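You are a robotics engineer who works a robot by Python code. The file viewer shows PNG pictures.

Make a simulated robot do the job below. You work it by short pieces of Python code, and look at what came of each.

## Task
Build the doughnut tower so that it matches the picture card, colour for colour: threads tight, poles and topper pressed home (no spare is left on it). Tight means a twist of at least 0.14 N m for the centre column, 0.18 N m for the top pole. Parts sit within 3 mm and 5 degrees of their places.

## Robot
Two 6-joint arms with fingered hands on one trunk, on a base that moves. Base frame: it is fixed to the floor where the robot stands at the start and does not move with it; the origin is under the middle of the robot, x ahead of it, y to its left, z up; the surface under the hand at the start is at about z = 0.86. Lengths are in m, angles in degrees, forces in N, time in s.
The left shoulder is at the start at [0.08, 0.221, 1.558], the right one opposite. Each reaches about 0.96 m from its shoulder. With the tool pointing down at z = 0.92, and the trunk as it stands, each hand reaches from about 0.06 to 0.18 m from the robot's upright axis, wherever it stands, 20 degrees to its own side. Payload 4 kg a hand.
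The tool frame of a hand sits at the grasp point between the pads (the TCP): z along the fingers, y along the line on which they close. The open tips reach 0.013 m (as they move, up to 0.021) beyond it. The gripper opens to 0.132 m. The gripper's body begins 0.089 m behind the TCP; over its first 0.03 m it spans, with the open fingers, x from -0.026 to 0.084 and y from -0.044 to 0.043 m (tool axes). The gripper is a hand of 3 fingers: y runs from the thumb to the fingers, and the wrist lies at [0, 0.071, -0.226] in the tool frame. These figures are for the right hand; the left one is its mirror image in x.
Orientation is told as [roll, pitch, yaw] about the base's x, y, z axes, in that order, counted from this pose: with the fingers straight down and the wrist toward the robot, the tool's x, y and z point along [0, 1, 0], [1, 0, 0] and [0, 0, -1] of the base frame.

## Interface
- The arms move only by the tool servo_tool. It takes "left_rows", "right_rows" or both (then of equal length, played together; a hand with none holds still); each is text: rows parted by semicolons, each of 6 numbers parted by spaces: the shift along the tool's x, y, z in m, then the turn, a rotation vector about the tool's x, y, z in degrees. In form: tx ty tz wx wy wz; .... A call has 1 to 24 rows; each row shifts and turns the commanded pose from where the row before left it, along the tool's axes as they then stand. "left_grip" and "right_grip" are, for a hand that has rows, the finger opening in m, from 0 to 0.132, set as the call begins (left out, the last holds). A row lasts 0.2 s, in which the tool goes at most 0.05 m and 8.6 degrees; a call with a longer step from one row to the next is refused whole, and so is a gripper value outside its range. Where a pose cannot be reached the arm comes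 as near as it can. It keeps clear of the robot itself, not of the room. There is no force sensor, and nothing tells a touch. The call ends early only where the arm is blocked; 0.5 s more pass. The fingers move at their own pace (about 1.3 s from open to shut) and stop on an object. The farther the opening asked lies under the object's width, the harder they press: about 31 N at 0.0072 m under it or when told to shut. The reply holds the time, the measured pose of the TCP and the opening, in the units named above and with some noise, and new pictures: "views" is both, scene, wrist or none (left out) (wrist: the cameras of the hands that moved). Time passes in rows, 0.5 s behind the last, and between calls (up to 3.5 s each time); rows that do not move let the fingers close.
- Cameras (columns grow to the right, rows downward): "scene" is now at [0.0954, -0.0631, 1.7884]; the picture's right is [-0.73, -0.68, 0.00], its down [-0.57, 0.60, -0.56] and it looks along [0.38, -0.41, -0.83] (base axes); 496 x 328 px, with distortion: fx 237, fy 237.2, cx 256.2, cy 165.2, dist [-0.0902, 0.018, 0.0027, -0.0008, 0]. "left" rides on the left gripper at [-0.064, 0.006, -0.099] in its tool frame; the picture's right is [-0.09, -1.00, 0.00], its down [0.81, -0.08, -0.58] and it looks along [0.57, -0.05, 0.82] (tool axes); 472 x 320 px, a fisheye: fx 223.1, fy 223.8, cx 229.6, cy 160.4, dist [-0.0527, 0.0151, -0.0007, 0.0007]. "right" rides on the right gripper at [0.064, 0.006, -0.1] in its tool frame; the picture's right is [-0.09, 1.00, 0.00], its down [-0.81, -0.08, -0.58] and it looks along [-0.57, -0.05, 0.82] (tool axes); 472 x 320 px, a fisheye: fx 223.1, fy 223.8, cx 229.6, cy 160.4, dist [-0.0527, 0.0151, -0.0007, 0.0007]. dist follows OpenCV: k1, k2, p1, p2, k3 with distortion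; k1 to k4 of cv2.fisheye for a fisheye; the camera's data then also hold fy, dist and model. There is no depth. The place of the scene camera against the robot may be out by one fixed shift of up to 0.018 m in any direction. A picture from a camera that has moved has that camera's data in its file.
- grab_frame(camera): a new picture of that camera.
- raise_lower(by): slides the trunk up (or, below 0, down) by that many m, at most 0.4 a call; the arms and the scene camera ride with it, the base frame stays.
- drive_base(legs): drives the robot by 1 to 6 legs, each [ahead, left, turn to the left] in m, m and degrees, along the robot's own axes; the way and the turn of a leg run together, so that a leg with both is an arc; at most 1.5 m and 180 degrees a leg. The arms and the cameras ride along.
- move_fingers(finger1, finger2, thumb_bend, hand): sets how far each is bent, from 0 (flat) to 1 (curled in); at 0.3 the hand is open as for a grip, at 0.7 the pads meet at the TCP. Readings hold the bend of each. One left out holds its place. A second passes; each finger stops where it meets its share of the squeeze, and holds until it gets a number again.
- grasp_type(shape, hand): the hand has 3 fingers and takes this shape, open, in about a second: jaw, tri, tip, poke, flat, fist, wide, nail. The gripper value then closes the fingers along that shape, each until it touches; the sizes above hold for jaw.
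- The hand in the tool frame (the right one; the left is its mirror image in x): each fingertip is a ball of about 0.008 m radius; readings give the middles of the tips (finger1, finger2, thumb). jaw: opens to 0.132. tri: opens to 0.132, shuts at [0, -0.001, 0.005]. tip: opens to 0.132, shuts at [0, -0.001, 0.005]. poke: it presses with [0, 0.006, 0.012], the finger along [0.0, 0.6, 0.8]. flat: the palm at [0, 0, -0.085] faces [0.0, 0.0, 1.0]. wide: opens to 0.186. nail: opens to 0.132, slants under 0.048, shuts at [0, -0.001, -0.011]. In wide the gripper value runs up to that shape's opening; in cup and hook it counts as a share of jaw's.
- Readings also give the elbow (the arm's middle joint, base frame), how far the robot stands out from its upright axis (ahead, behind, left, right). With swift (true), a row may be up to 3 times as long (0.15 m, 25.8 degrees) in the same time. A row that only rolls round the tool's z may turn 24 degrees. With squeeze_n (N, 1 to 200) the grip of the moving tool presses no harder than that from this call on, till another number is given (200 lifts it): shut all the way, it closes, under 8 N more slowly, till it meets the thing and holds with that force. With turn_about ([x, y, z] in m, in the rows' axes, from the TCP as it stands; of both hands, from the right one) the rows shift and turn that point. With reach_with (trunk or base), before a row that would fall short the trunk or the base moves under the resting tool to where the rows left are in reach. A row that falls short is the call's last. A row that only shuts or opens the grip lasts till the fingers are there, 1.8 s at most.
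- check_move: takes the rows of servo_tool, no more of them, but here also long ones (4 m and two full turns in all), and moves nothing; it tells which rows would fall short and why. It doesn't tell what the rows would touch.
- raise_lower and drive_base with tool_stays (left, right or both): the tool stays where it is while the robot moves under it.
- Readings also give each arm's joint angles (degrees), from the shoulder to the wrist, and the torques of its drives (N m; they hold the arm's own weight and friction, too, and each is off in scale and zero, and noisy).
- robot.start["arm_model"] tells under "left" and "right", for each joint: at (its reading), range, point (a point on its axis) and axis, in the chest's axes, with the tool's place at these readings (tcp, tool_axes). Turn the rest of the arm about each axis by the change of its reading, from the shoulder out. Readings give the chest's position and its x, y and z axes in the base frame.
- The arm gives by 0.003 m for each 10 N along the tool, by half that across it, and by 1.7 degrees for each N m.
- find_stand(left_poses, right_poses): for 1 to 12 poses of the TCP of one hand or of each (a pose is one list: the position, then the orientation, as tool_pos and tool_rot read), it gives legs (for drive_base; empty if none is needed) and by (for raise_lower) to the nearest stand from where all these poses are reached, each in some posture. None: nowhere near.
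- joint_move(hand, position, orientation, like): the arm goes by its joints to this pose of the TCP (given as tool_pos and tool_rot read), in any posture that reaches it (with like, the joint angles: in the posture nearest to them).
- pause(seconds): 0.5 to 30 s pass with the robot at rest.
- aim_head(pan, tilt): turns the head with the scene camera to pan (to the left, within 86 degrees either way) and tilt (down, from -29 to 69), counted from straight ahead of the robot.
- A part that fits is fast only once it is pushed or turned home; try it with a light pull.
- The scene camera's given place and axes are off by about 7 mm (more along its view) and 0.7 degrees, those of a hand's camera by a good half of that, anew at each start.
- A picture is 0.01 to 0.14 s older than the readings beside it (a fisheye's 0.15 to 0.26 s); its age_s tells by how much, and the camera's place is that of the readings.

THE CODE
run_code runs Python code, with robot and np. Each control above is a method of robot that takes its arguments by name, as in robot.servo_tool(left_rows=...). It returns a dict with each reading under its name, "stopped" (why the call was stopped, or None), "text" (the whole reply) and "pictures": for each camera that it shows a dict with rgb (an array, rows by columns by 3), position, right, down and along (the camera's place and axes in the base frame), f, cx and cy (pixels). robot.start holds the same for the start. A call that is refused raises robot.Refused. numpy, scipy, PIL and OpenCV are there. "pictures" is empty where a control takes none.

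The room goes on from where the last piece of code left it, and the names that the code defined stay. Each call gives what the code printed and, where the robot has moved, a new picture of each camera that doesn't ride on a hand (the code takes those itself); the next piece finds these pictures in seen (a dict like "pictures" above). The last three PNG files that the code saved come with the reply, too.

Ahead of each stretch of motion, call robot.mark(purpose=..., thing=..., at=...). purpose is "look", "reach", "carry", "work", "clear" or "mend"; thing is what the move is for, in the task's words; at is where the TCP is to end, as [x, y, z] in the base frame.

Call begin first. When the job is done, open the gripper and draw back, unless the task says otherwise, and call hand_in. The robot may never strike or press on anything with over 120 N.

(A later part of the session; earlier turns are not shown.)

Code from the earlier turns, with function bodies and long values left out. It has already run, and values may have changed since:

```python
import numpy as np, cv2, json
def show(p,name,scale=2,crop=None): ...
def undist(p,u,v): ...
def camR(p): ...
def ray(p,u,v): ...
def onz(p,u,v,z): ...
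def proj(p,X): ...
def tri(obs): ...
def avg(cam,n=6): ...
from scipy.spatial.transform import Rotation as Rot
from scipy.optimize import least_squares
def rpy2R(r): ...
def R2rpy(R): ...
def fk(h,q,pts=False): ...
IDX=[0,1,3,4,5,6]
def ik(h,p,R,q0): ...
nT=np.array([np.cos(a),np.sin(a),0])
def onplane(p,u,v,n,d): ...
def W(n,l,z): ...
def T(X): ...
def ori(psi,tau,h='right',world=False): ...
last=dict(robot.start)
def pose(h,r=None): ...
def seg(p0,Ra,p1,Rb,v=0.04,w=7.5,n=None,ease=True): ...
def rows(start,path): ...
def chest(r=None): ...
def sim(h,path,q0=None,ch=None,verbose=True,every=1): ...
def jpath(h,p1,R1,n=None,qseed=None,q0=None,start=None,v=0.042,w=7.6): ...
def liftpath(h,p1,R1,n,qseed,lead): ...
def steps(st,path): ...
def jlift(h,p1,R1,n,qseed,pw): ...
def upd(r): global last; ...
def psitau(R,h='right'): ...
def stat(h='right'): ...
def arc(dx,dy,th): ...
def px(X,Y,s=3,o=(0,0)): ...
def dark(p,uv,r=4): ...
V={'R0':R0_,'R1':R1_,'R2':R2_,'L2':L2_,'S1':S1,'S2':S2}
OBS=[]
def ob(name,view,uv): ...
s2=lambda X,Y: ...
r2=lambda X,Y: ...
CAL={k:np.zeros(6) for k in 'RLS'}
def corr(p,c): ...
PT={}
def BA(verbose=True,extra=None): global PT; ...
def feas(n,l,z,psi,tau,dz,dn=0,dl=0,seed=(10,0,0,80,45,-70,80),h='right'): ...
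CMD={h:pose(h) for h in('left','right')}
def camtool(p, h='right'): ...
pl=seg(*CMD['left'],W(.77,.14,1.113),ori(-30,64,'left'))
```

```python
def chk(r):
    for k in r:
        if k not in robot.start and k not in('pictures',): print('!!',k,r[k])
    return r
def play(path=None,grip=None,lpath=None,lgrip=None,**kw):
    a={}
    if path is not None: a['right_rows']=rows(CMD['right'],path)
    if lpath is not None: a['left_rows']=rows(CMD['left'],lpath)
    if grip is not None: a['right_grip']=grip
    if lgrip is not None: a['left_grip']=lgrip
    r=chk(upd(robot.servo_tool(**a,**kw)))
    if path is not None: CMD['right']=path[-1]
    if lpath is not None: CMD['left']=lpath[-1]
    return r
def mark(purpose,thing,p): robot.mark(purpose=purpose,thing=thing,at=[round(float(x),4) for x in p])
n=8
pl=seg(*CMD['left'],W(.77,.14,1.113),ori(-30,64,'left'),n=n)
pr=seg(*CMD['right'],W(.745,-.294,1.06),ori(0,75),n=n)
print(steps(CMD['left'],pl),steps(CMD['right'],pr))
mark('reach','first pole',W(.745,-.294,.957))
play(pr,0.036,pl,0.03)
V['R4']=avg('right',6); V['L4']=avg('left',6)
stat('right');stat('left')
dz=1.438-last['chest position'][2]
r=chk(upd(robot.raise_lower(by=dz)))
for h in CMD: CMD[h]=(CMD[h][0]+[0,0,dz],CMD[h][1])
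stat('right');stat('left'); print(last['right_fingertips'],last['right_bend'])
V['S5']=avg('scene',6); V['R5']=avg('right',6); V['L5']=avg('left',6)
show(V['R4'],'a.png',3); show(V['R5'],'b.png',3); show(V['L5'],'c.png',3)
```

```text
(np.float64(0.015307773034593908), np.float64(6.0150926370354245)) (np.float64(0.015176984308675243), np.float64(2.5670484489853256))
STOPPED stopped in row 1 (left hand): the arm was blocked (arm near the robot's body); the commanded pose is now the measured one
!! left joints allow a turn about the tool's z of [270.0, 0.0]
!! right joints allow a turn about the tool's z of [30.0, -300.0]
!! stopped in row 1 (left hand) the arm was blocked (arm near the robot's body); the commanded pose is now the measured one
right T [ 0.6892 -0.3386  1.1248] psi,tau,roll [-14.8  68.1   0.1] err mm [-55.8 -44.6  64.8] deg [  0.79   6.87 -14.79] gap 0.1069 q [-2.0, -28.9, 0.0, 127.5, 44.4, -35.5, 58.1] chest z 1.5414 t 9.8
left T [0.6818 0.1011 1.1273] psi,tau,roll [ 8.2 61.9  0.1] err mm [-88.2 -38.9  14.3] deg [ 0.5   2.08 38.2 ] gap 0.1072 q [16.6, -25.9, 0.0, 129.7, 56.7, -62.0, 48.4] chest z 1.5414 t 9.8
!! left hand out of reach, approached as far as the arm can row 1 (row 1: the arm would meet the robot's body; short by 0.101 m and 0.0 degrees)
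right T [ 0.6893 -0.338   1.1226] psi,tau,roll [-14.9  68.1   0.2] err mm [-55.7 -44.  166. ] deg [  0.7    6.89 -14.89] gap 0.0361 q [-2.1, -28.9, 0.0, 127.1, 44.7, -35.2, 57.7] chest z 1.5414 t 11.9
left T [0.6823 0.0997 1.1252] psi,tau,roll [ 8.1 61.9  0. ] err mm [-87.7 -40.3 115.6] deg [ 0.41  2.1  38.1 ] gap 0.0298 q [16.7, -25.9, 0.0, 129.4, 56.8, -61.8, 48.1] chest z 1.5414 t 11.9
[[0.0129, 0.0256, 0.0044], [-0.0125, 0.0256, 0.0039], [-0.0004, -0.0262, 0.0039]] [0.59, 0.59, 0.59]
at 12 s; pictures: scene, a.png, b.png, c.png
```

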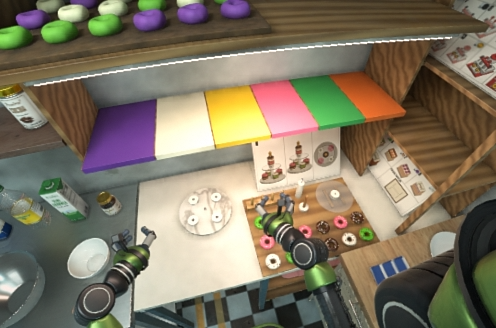

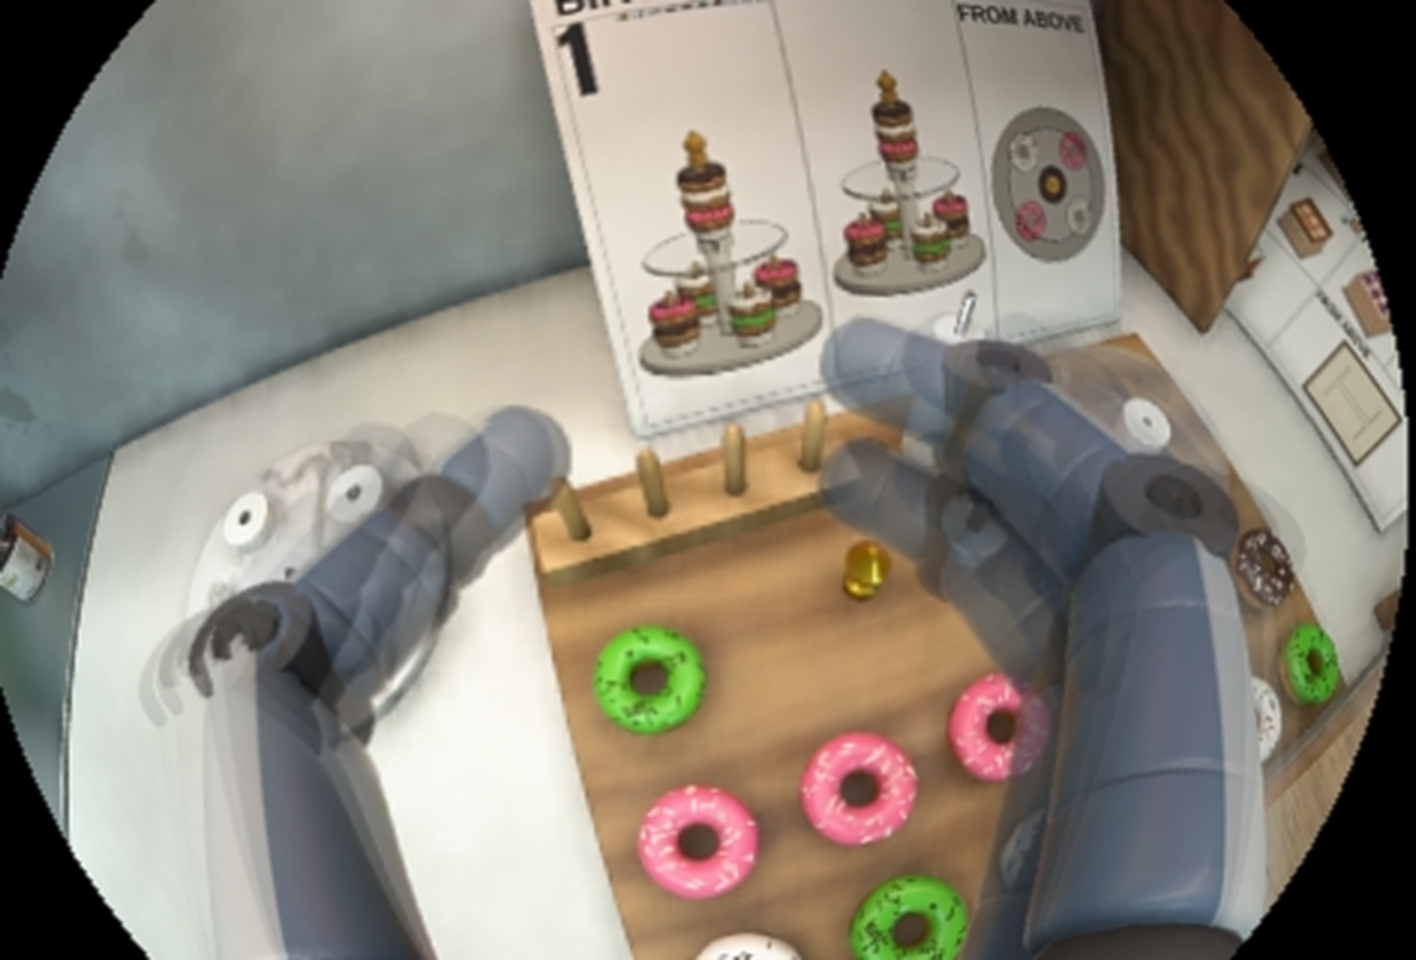

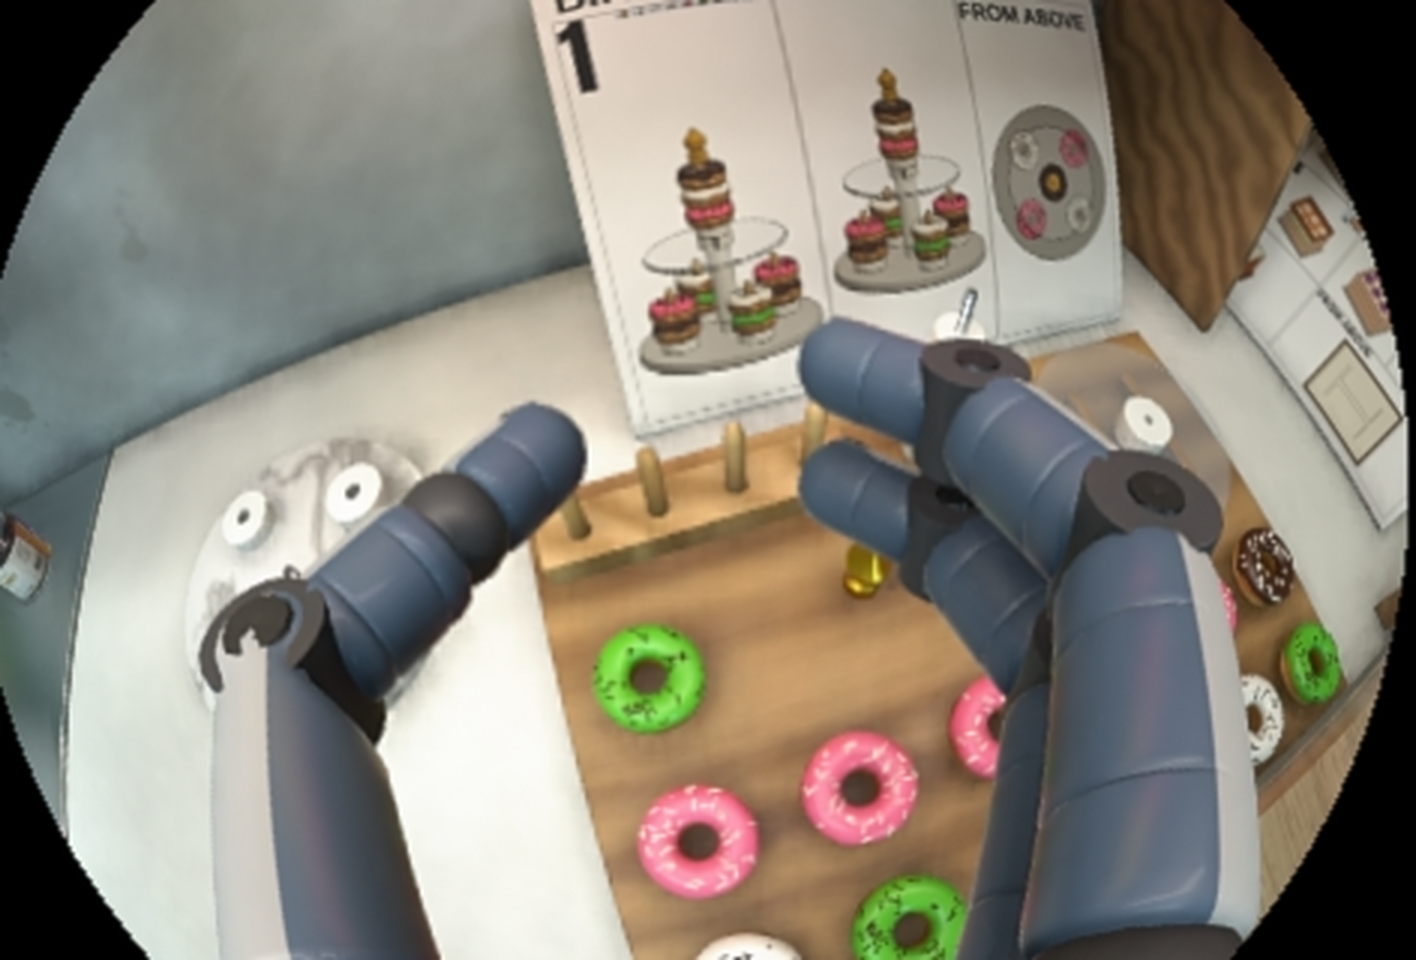

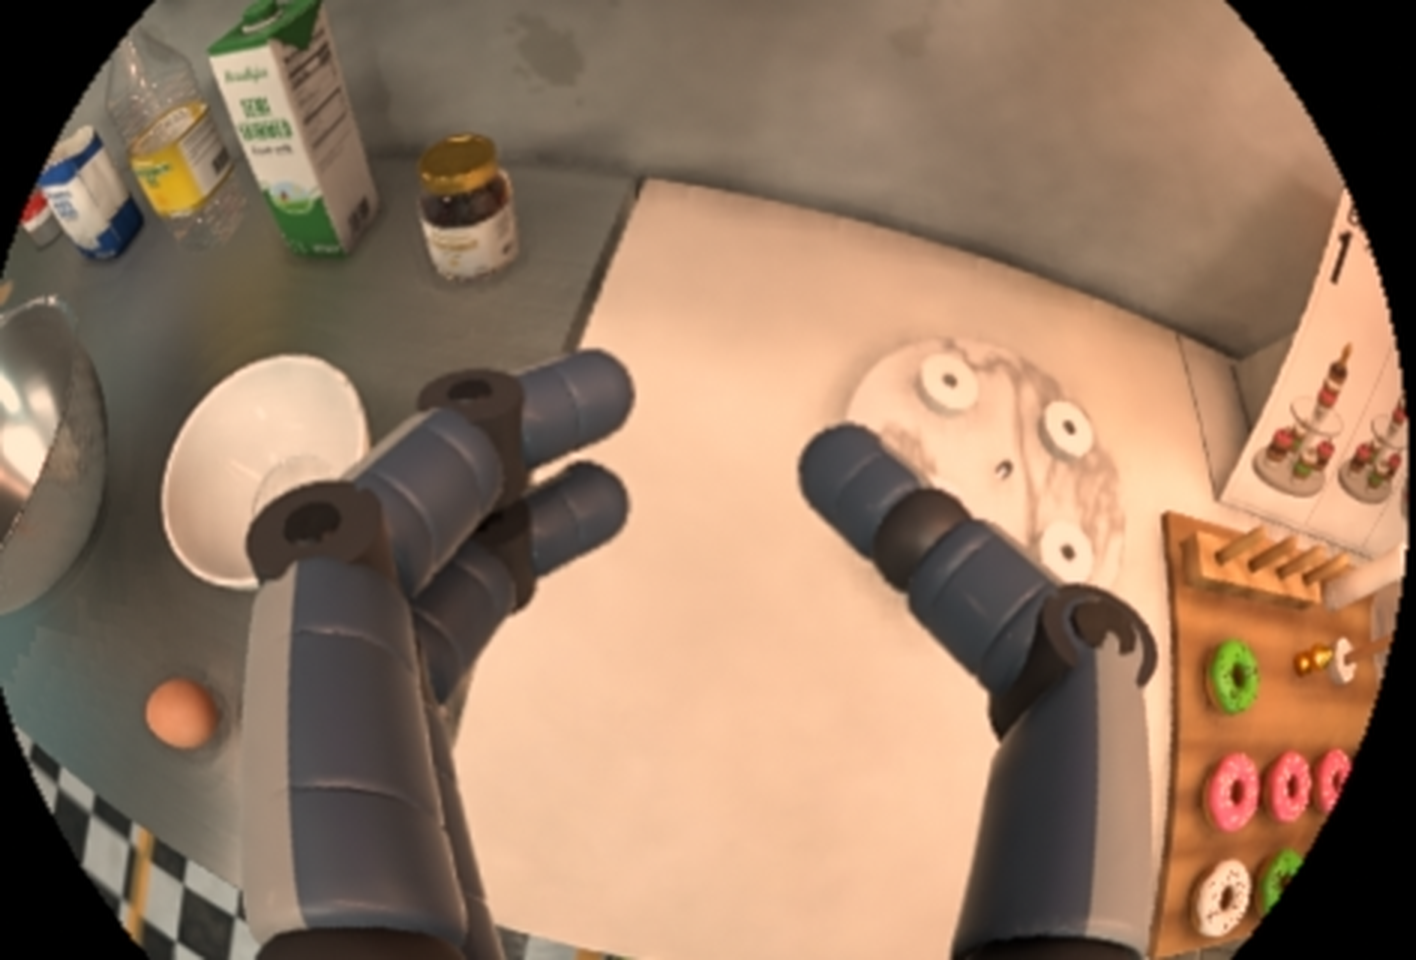

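```python
del V['R4'],V['L4']
CMD={h:pose(h) for h in('left','right')}
class Halt(Exception): pass
def chk(r):
    bad=[k for k in r if k not in robot.start and k!='pictures' and 'joints allow' not in k]
    for k in bad: print('!!',k,r[k])
    return bad
def play(path=None,grip=None,lpath=None,lgrip=None,**kw):
    a={}
    if path is not None: a['right_rows']=rows(CMD['right'],path)
    if lpath is not None: a['left_rows']=rows(CMD['left'],lpath)
    if grip is not None: a['right_grip']=grip
    if lgrip is not None: a['left_grip']=lgrip
    r=upd(robot.servo_tool(**a,**kw)); bad=chk(r)
    if r['stopped'] or any('reach' in b or 'stopped' in b for b in bad):
        for h in CMD: CMD[h]=pose(h)
        stat(); raise Halt(r['stopped'] or bad)
    if path is not None: CMD['right']=path[-1]
    if lpath is not None: CMD['left']=lpath[-1]
    return r
def jfun(h,p1,R1,n,qseed,fun):
    cp,cR=chest(); q0=np.array(last[h+'_joint angles'],float)
    q1,e=ik(h,cR.T@(p1-cp),cR.T@R1,qseed); assert e<1
    p0,Ra=CMD[h]; pf,Rf=fk(h,q0); dp=p0-(cR@pf+cp); dR=Rot.from_matrix(Ra@(cR@Rf).T).as_rotvec(); out=[]
    for i in range(1,n+1):
        u=i/n; u=0.6*u+0.4*(3*u*u-2*u**3)
        p,R=fk(h,q0+(q1-q0)*fun(u))
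        out.append((cR@p+cp+dp*(1-u),Rot.from_rotvec(dR*(1-u)).as_matrix()@cR@R))
    return out
def fun(u):
    a=np.full(7,u); a[0]=u*u*1.6-0.6*u; return a
n=10
pl=jfun('left',W(.77,.14,1.113),ori(-30,64,'left'),n,[31,7,0,96,73,-108,25],fun)
pr=seg(*CMD['right'],W(.745,-.294,1.06),ori(0,75),n=n)
for p,R in pl: print(T(p),np.round(psitau(R,'left')))
sim('left',pl,every=2); print(steps(CMD['left'],pl))
print(robot.check_move(left_rows=rows(CMD['left'],pl),right_rows=rows(CMD['right'],pr))['text'])
```

```text
[0.6918 0.0879 1.1172] [ 4. 61.  0.]
[0.703  0.0755 1.1087] [-1. 61.  1.]
[0.7151 0.0649 1.101 ] [-6. 60.  1.]
[0.7274 0.0586 1.0954] [-11.  60.   1.]
[0.7393 0.0586 1.0925] [-16.  60.   1.]
[0.7501 0.0656 1.0927] [-21.  60.   0.]
[0.7591 0.0795 1.0957] [-24.  61.   0.]
[0.7654 0.0985 1.1009] [-27.  62.   0.]
[0.7689 0.1199 1.107 ] [-29.  63.  -0.]
[0.77  0.14  1.113] [-30.  64.   0.]
0 [ 16. -23. 127.  58. -65.  47.] err 0.0 elbow [0.161 0.05  1.181] wrist [0.489 0.144 1.226]
2 [ 16. -17. 120.  61. -74.  42.] err 0.0 elbow [0.2   0.061 1.171] wrist [0.528 0.155 1.214]
4 [ 18.  -9. 112.  65. -85.  37.] err 0.0 elbow [0.247 0.074 1.165] wrist [0.571 0.18  1.206]
6 [ 23.  -2. 104.  69. -95.  31.] err 0.0 elbow [0.293 0.091 1.166] wrist [0.607 0.224 1.205]
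8 [  29.    5.   98.   72. -104.   27.] err 0.0 elbow [0.327 0.113 1.171] wrist [0.627 0.279 1.209]
9 [  31.    7.   96.   73. -108.   25.] err 0.0 elbow [0.338 0.124 1.174] wrist [0.63  0.303 1.212]
(np.float64(0.022545834735335862), np.float64(5.2931865052743))
every row is in reach
left fingertips at the last pose, as now bent (base frame): [[0.803, -0.047, 1.123], [0.795, -0.04, 1.101], [0.766, -0.076, 1.112]]
right fingertips at the last pose, as now bent (base frame): [[0.648, -0.499, 1.071], [0.642, -0.497, 1.048], [0.657, -0.447, 1.06]]
at 12 s; pictures: scene
```

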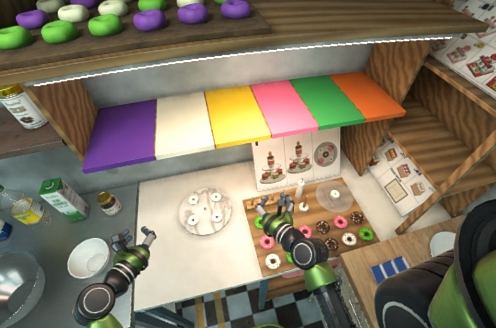

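```python
mark('reach','first pole',W(.745,-.294,.957))
play(pr,None,pl,None)
V['R6']=avg('right',6); V['L6']=avg('left',6)
stat('right');stat('left')
z0=last['chest position'][2]
r=upd(robot.raise_lower(by=1.438-z0)); chk(r)
dz=last['chest position'][2]-z0
for h in CMD: CMD[h]=(CMD[h][0]+[0,0,dz],CMD[h][1])
stat('right');stat('left')
V['S7']=avg('scene',6); V['R7']=avg('right',6); V['L7']=avg('left',6)
show(V['R6'],'a.png',3); show(V['R7'],'b.png',3); show(V['L7'],'c.png',3)
```

```text
right T [ 0.7449 -0.2944  1.06  ] psi,tau,roll [ 0.1 74.9  0. ] err mm [-0.1 -0.4  0. ] deg [-0.   0.1  0.1] gap 0.036 q [1.3, -19.0, 0.0, 106.0, 76.6, -42.7, 17.8] chest z 1.5419 t 15.4
left T [0.7698 0.1405 1.1121] psi,tau,roll [-30.   64.1   0.2] err mm [-0.2  0.5 -0.9] deg [ 0.12 -0.19 -0.  ] gap 0.0302 q [31.7, 5.9, 0.0, 97.0, 73.3, -108.1, 24.7] chest z 1.5419 t 15.4
right T [ 0.7447 -0.2952  0.9567] psi,tau,roll [ 0.1 74.9  0. ] err mm [-0.3 -1.2  3.2] deg [-0.   0.1  0.1] gap 0.036 q [1.4, -19.2, 0.0, 106.6, 76.2, -42.9, 18.3] chest z 1.4354 t 17.2
left T [0.7693 0.1406 1.0109] psi,tau,roll [-30.2  64.1   0.1] err mm [-0.7  0.6  4.4] deg [ 0.04 -0.14 -0.2 ] gap 0.0302 q [31.7, 5.9, 0.0, 97.6, 73.5, -108.2, 25.3] chest z 1.4354 t 17.2
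at 17 s; pictures: scene, a.png, b.png, c.png
```

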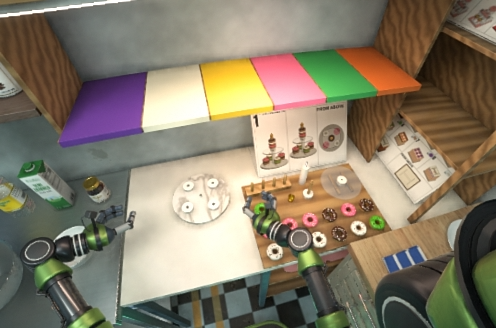

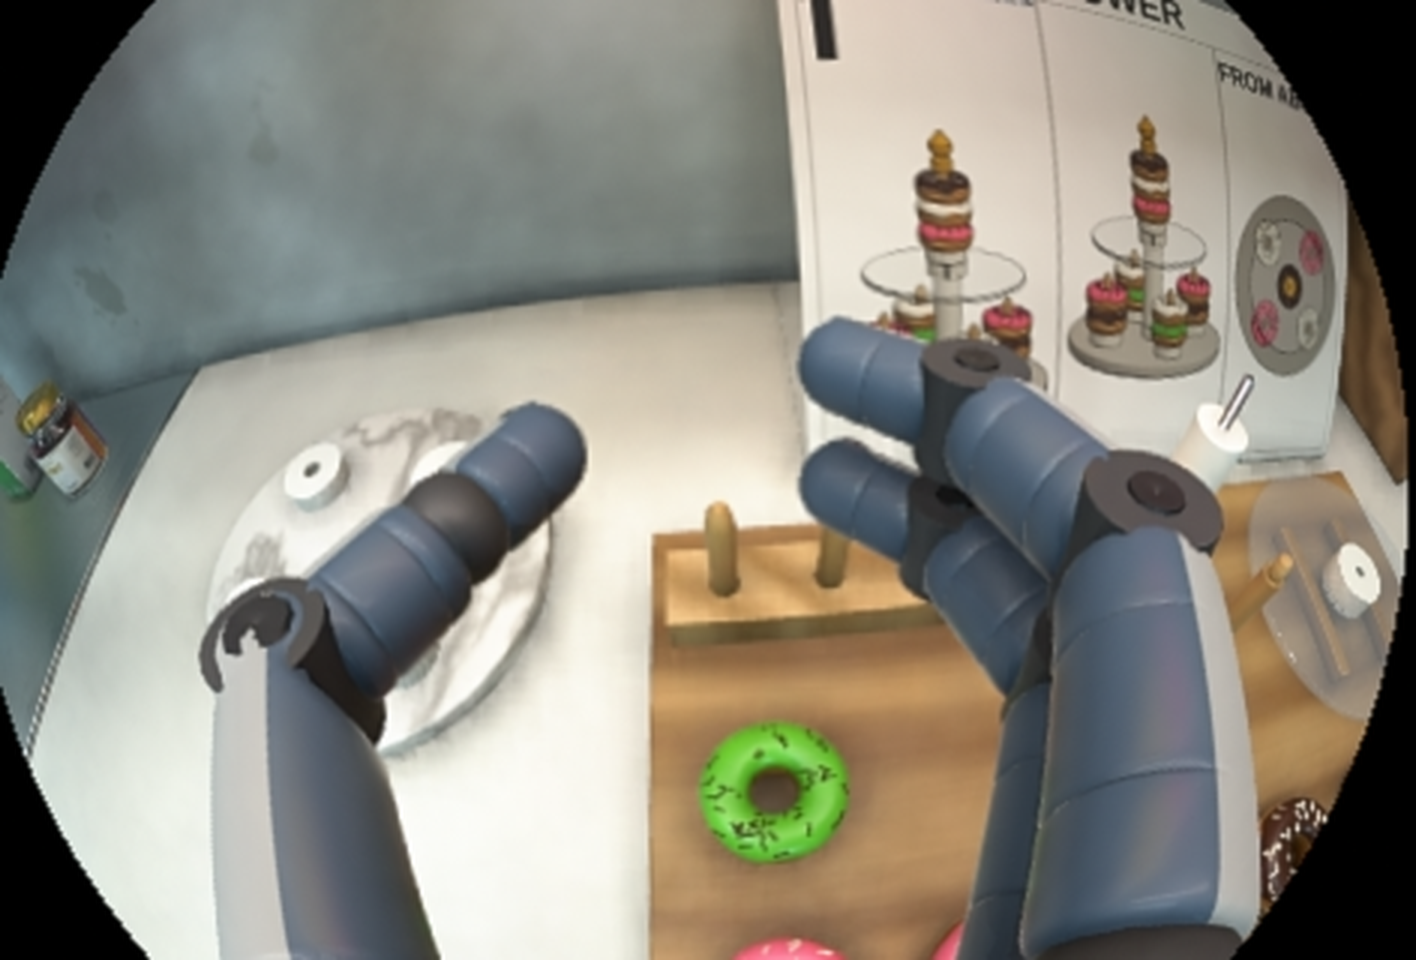

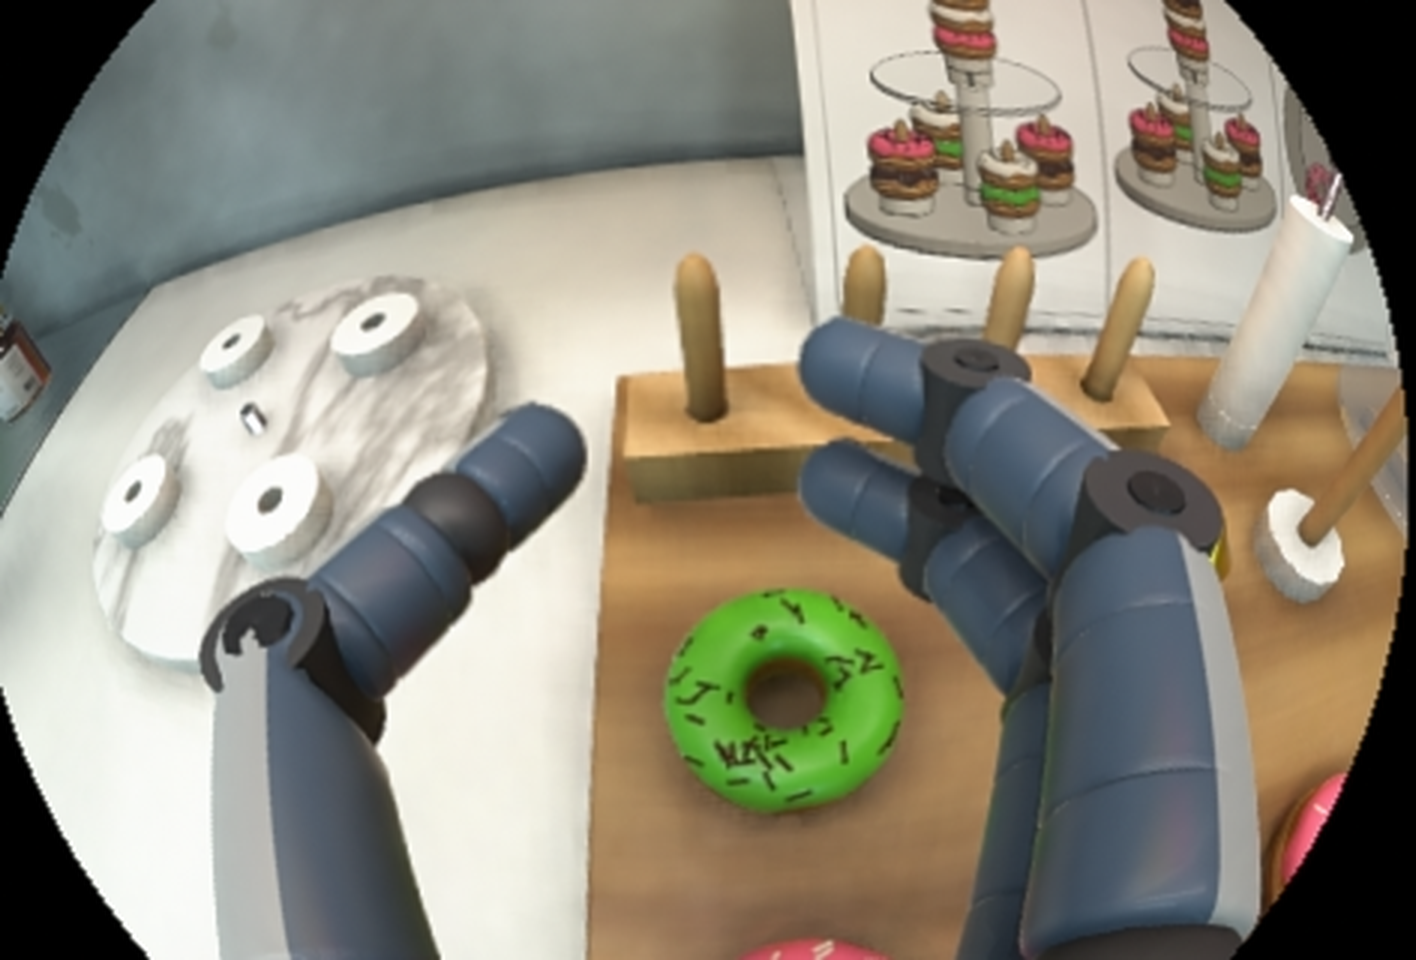

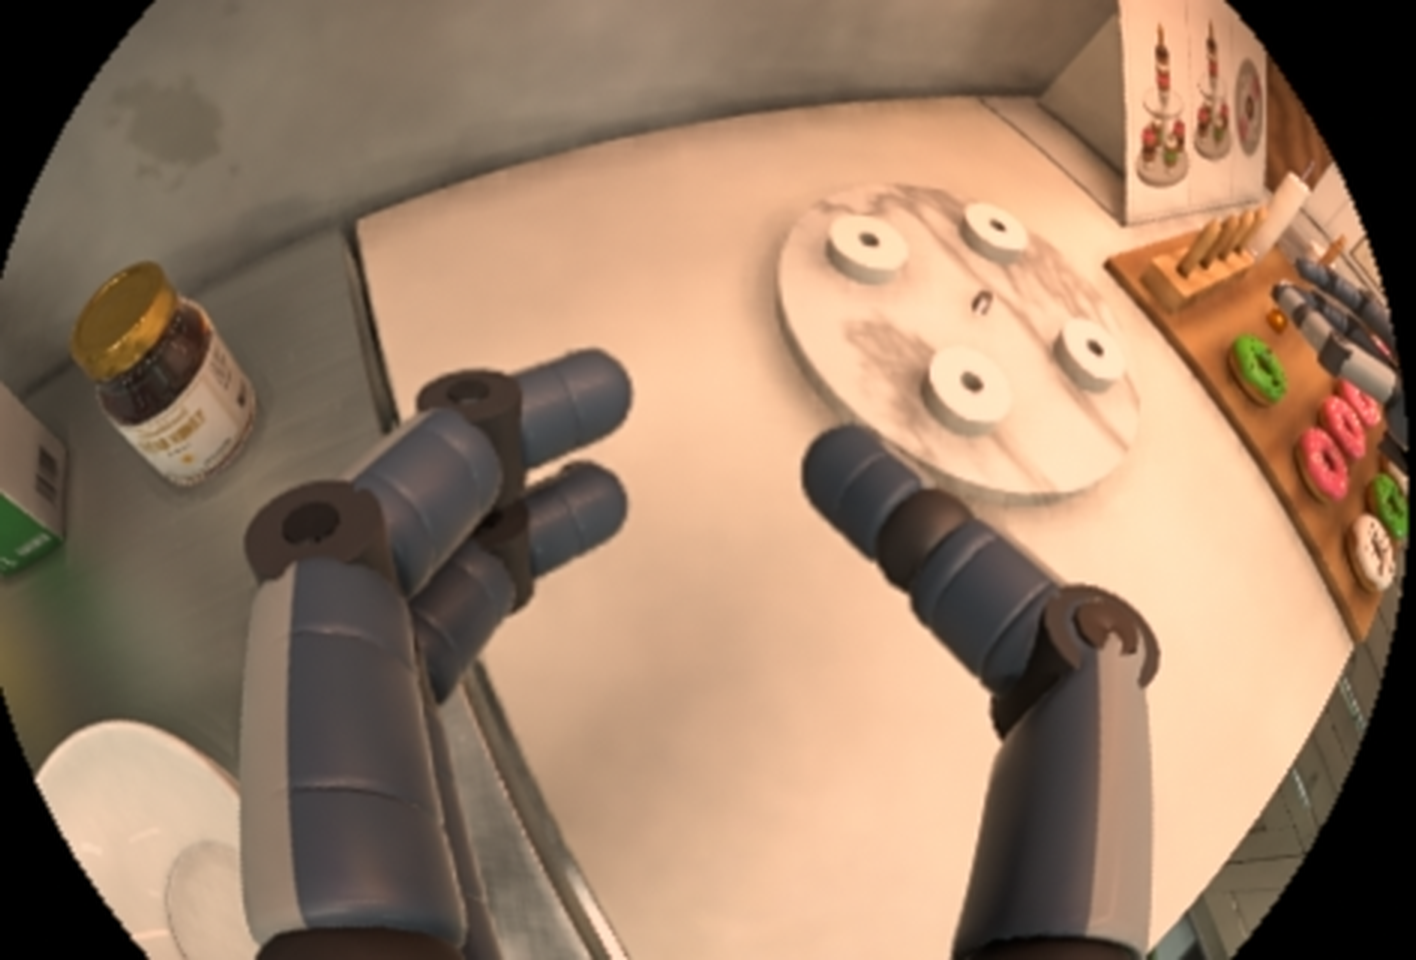

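```python
CMD['right']=(W(.745,-.294,.9561),ori(0,75)); CMD['left']=(W(.77,.14,1.0091),ori(-30,64,'left'))
from scipy.ndimage import map_coordinates, gaussian_filter
def C(v):
    return corr(V[v],CAL[v[0]])
def addsock(v,names):
    p=C(v)
    for nm in names:
        uv=proj(p,PT[nm])[0]; d=np.linalg.norm(PT[nm]-p['position']); r=max(2.7,p['f']*0.0095/d)
        w=dark(p,uv,r); print(v,nm,np.round(np.array(w)-uv,2),end=' | '); ob(nm,v,w)
    print()
addsock('R5',['FL','FR']); addsock('R6',['FL']); addsock('R7',['FL','FR','NL','NR'])
addsock('L3',['FL','FR','NL']); addsock('L6',['FL','FR','NL','NR']); addsock('L7',['FL','FR','NL','NR']); addsock('S7',['FL','FR','NL','NR']);addsock('S3',['FL','FR','NL','NR'])
def edges(p,pts,nrm,rng=3.0,step=0.1,sig=0.5):
    im=np.asarray(p['rgb'],float); im=np.stack([gaussian_filter(im[...,c],sig) for c in range(3)],-1)
    ts=np.arange(-rng,rng+1e-9,step); out=[];st=[]
    for q,nv in zip(pts,nrm):
        xy=q[None]+ts[:,None]*nv[None]
        pr_=np.stack([map_coordinates(im[...,c],[xy[:,1],xy[:,0]],order=1,mode='nearest') for c in range(3)],-1)
        g=np.linalg.norm(gaussian_filter(np.gradient(pr_,axis=0),(4,0),mode='nearest'),axis=1)/step
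        i=int(np.argmax(g*(1-0.25*(ts/rng)**2))); lo=max(0,i-10);hi=min(len(ts),i+11); w=np.clip(g[lo:hi]-0.6*g[i],0,None)+1e-9
        out.append(q+nv*(w@ts[lo:hi])/w.sum()); st.append(g[i])
    return np.array(out),np.array(st)
def rays(p,uv): return np.array([ray(p,u,v) for u,v in uv])
def fitball(p,c,r,a0,a1):
    c=np.array(c,float)
    for it in range(3):
        a=np.radians(np.linspace(a0,a1,25)); nv=np.stack([np.cos(a),np.sin(a)],1)
        e,stg=edges(p,c+r*nv,nv,3 if it==0 else 2)
        D=rays(p,e)
        s=least_squares(lambda x:(np.arccos(D@ray(p,x[0],x[1]))*p['f']-x[2]),[c[0],c[1],r],loss='soft_l1',f_scale=0.2)
        c=s.x[:2]; r=s.x[2]
    return c,r/p['f'],np.std(s.fun)
for v,lst in {'R7':[((848,366),48,95,235),((843,483),43,95,250),((538,452),48,-75,55)],'R6':[((848,366),48,95,235),((843,483),43,95,250),((538,452),48,-75,55)],'R0':[((1098,356),38,150,290),((1068,460),32,150,280),((308,472),38,-130,10)]}.items():
    for (X,Y),r_,a0,a1 in lst:
        c,ar,sd=fitball(V[v],px(X,Y),r_/3,a0,a1); print(v,c.round(2),'dist',round(0.008/np.sin(ar),4),round(sd,2))
pt,Rt=camtool(V['R7'])
for tp in last['right_fingertips']: X=pt+Rt@np.array(tp); print(tp,proj(C('R7'),X),np.linalg.norm(X-C('R7')['position']))
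pt,Rt=camtool(V['R0'])
for tp in robot.start['right_fingertips']: X=pt+Rt@np.array(tp); print(tp,proj(C('R0'),X),np.linalg.norm(X-C('R0')['position']))
BA(['FL','FR','NL','NR'])
```

```text
R5 FL [-0.31 -0.13] | R5 FR [-0.6  -0.15] | 
R6 FL [-0.35  1.82] | 
R7 FL [-1.27 -0.58] | R7 FR [0.18 1.65] | R7 NL [1.74 2.36] | R7 NR [0.52 2.46] | 
L3 FL [-0.56  0.6 ] | L3 FR [-0.74  0.3 ] | L3 NL [-0.82  0.44] | 
L6 FL [-0.93  0.61] | L6 FR [-0.81  0.18] | L6 NL [0.79 4.36] | L6 NR [-0.74  0.46] | 
L7 FL [-2.41  2.3 ] | L7 FR [-1.85  1.56] | L7 NL [-3.71  2.44] | L7 NR [-2.1   1.47] | 
S7 FL [ 0.25 -0.05] | S7 FR [0.06 0.25] | S7 NL [0.55 0.18] | S7 NR [0.11 0.21] | 
S3 FL [-0.01 -0.11] | S3 FR [0.12 0.14] | S3 NL [0.21 0.06] | S3 NR [0.07 0.09] | 
R7 [282.45 121.57] dist 0.1069 0.21
R7 [281.4  160.65] dist 0.1167 0.65
R7 [177.7  152.01] dist 0.1021 0.09
R6 [282.3  121.64] dist 0.1073 0.19
R6 [280.32 161.05] dist 0.1229 0.25
R6 [177.75 151.94] dist 0.1021 0.09
R0 [364.72 118.25] dist 0.1401 0.17
R0 [357.7  154.84] dist 0.1369 0.1
R0 [101.73 159.24] dist 0.1234 0.22
[0.0129, 0.0256, 0.0044] [[280.913  117.9529]] 0.11243031001216665
[-0.0125, 0.0256, 0.0039] [[279.7844 160.0158]] 0.12485510750793158
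[-0.0004, -0.0262, 0.0039] [[183.3863 148.8622]] 0.12020992808328691
[0.0127, 0.0737, 0.0047] [[361.3902 115.9734]] 0.1307062442696993
[-0.012, 0.0732, 0.0055] [[352.514  152.0531]] 0.1418872156253299
[-0.0007, -0.0751, 0.0039] [[109.0728 156.6533]] 0.1409218512253004
R [-1.5 -2.   9.6] [-0.75  0.21 -0.03] sd [1.3 0.8 1.5]
L [-3.2 -3.7 -0.3] [-0.41 -0.57  0.43] sd [1.7 1.7 1.9]
S [15.8  0.3 -8.2] [-0.22  0.16  0.63] sd [4.1 3.6 2.7]
FL [ 0.9106 -0.0494  0.8924] [1.  1.  1.5] [('R0', 0.3), ('R1', 0.2), ('L2', 0.1), ('S2', 0.2), ('S1', 0.1), ('R5', 0.3), ('R6', 0.8), ('R7', 1.8), ('L3', 0.1), ('L6', 0.3), ('L7', 0.5), ('S7', 0.2), ('S3', 0.1)]
FR [ 0.899  -0.149   0.8909] [1.  1.  1.4] [('R1', 0.2), ('R2', 0.4), ('L2', 0.4), ('S2', 0.1), ('S1', 0.2), ('R5', 0.4), ('R7', 0.2), ('L3', 0.1), ('L6', 0.4), ('L7', 0.2), ('S7', 0.1), ('S3', 0.1)]
NL [ 0.8114 -0.0377  0.8917] [0.9 0.9 1.5] [('R0', 0.4), ('R1', 0.2), ('L2', 0.5), ('S2', 0.1), ('S1', 0.3), ('R7', 0.5), ('L3', 0.2), ('L6', 4.1), ('L7', 0.4), ('S7', 0.1), ('S3', 0.1)]
NR [ 0.7995 -0.1368  0.8907] [0.8 1.  1.3] [('R1', 0.4), ('R2', 0.1), ('S2', 0.2), ('S1', 0.1), ('R7', 0.2), ('L6', 0.2), ('L7', 0.1), ('S7', 0.1), ('S3', 0.1)]
at 17 s; pictures: none, as the robot has not moved
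```

```python
def circ(c,r,a,nrm=(0,0,1)):
    nrm=np.array(nrm,float);nrm/=np.linalg.norm(nrm); e1=nT-nrm*(nrm@nT); e1/=np.linalg.norm(e1); e2=np.cross(nrm,e1)
    return c+r*(np.outer(np.cos(a),e1)+np.outer(np.sin(a),e2))
def fitcircle(p,c,r,arcs=((0,360),),rng=2.5,n=32,fixr=False,its=3,ret=False):
    c=np.array(c,float); a=np.radians(np.concatenate([np.linspace(a0,a1,max(4,int(n*(a1-a0)/360)),endpoint=False) for a0,a1 in arcs]))
    for it in range(its):
        uv=proj(p,circ(c,r,a)); tg=proj(p,circ(c,r,a+0.01))-uv; nv=np.stack([tg[:,1],-tg[:,0]],1); nv/=np.linalg.norm(nv,axis=1)[:,None]
        e,stg=edges(p,uv,nv,rng if it==0 else min(rng,2))
        def f(x):
            return ((proj(p,circ(c+[x[0],x[1],0],r if fixr else x[2],a))-e)*nv).sum(1)
        s=least_squares(f,[0,0,r],loss='soft_l1',f_scale=0.2,x_scale=1e-3)
        c=c+[s.x[0],s.x[1],0]; r=r if fixr else s.x[2]
    if ret: return c,r,np.std(s.fun),e
    return c,r,np.std(s.fun)
new=[]
for nm,v,u,w in OBS:
    if nm in('FL','FR','NL','NR') and v[0] in 'RL':
        if (nm,v)==('NL','L6'): continue
        p=C(v); c0=PT[nm] if v in('R7','R6','L7') else onz(p,u,w,PT[nm][2])
        c,r_,sd=fitcircle(p,c0,0.0045,rng=1.8); uv=proj(p,c)[0]
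        print(nm,v,(uv-[u,w]).round(2),round(r_*1000,2),round(sd,2))
        new.append((nm,v,uv[0],uv[1]))
    else: new.append((nm,v,u,w))
OBS=new
BA(['FL','FR','NL','NR'])
show(V['R7'],'a.png',8,(195,70,400,180)); show(V['R6'],'b.png',8,(205,110,472,245)); show(V['R7'],'c.png',8,(20,80,180,230))
```

```text
NL R0 [0.07 0.06] 5.99 0.09
NL R1 [-0.16  0.08] 5.42 0.14
NL L2 [-0.01  0.02] 5.3 0.07
FL R0 [ 0.   -0.06] 5.72 0.09
FL R1 [-0.12  0.04] 5.55 0.14
FL L2 [0.05 0.05] 5.05 0.08
NR R1 [-0.    0.01] 4.95 0.1
NR R2 [-0.03 -0.05] 5.53 0.08
FR R1 [ 0.09 -0.03] 5.46 0.1
FR R2 [-0.11 -0.02] 5.35 0.1
FR L2 [-0.08  0.01] 4.92 0.07
FL R5 [0.05 0.03] 5.5 0.08
FR R5 [0.08 0.02] 5.49 0.09
FL R6 [-0.03  0.07] 5.47 0.06
FL R7 [1.78 2.14] 5.7 0.13
FR R7 [0.08 0.23] 5.82 0.09
NL R7 [ 0.03 -0.06] 5.58 0.08
NR R7 [-0.04 -0.07] 5.79 0.07
FL L3 [0.07 0.  ] 4.92 0.05
FR L3 [0.07 0.04] 5.03 0.08
NL L3 [0.02 0.03] 5.17 0.13
FL L6 [-0.03 -0.02] 5.14 0.14
FR L6 [0.06 0.04] 4.87 0.06
NR L6 [-0.01 -0.07] 4.98 0.09
FL L7 [ 0.04 -0.01] 5.22 0.09
FR L7 [-0.04 -0.02] 5.2 0.09
NL L7 [-0.05 -0.17] 5.42 0.1
NR L7 [-0.03 -0.02] 5.15 0.08
R [-0.2 -1.8 10.3] [-0.64  0.13 -0.01] sd [1.2 0.8 1.5]
L [-3.4 -3.4 -0.1] [-0.36 -0.54  0.36] sd [1.6 1.7 1.9]
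S [17.1 -0.3 -8. ] [-0.23  0.12  0.65] sd [4.1 3.6 2.7]
FL [ 0.9119 -0.0502  0.8909] [1.  1.  1.5] [('R0', 0.1), ('R1', 0.1), ('L2', 0.2), ('S2', 0.1), ('S1', 0.2), ('R5', 0.2), ('R6', 0.8), ('R7', 0.2), ('L3', 0.0), ('L6', 0.2), ('L7', 0.3), ('S7', 0.2), ('S3', 0.2)]
FR [ 0.8997 -0.1497  0.8905] [1.  1.  1.4] [('R1', 0.1), ('R2', 0.2), ('L2', 0.3), ('S2', 0.1), ('S1', 0.2), ('R5', 0.2), ('R7', 0.1), ('L3', 0.2), ('L6', 0.2), ('L7', 0.2), ('S7', 0.1), ('S3', 0.1)]
NL [ 0.8126 -0.038   0.8911] [0.9 0.9 1.4] [('R0', 0.2), ('R1', 0.1), ('L2', 0.4), ('S2', 0.1), ('S1', 0.2), ('R7', 0.2), ('L3', 0.1), ('L7', 0.3), ('S7', 0.2), ('S3', 0.1)]
NR [ 0.8001 -0.1375  0.8905] [0.8 1.  1.3] [('R1', 0.3), ('R2', 0.2), ('S2', 0.2), ('S1', 0.1), ('R7', 0.1), ('L6', 0.2), ('L7', 0.2), ('S7', 0.1), ('S3', 0.1)]
at 17 s; pictures: a.png, c.png
```

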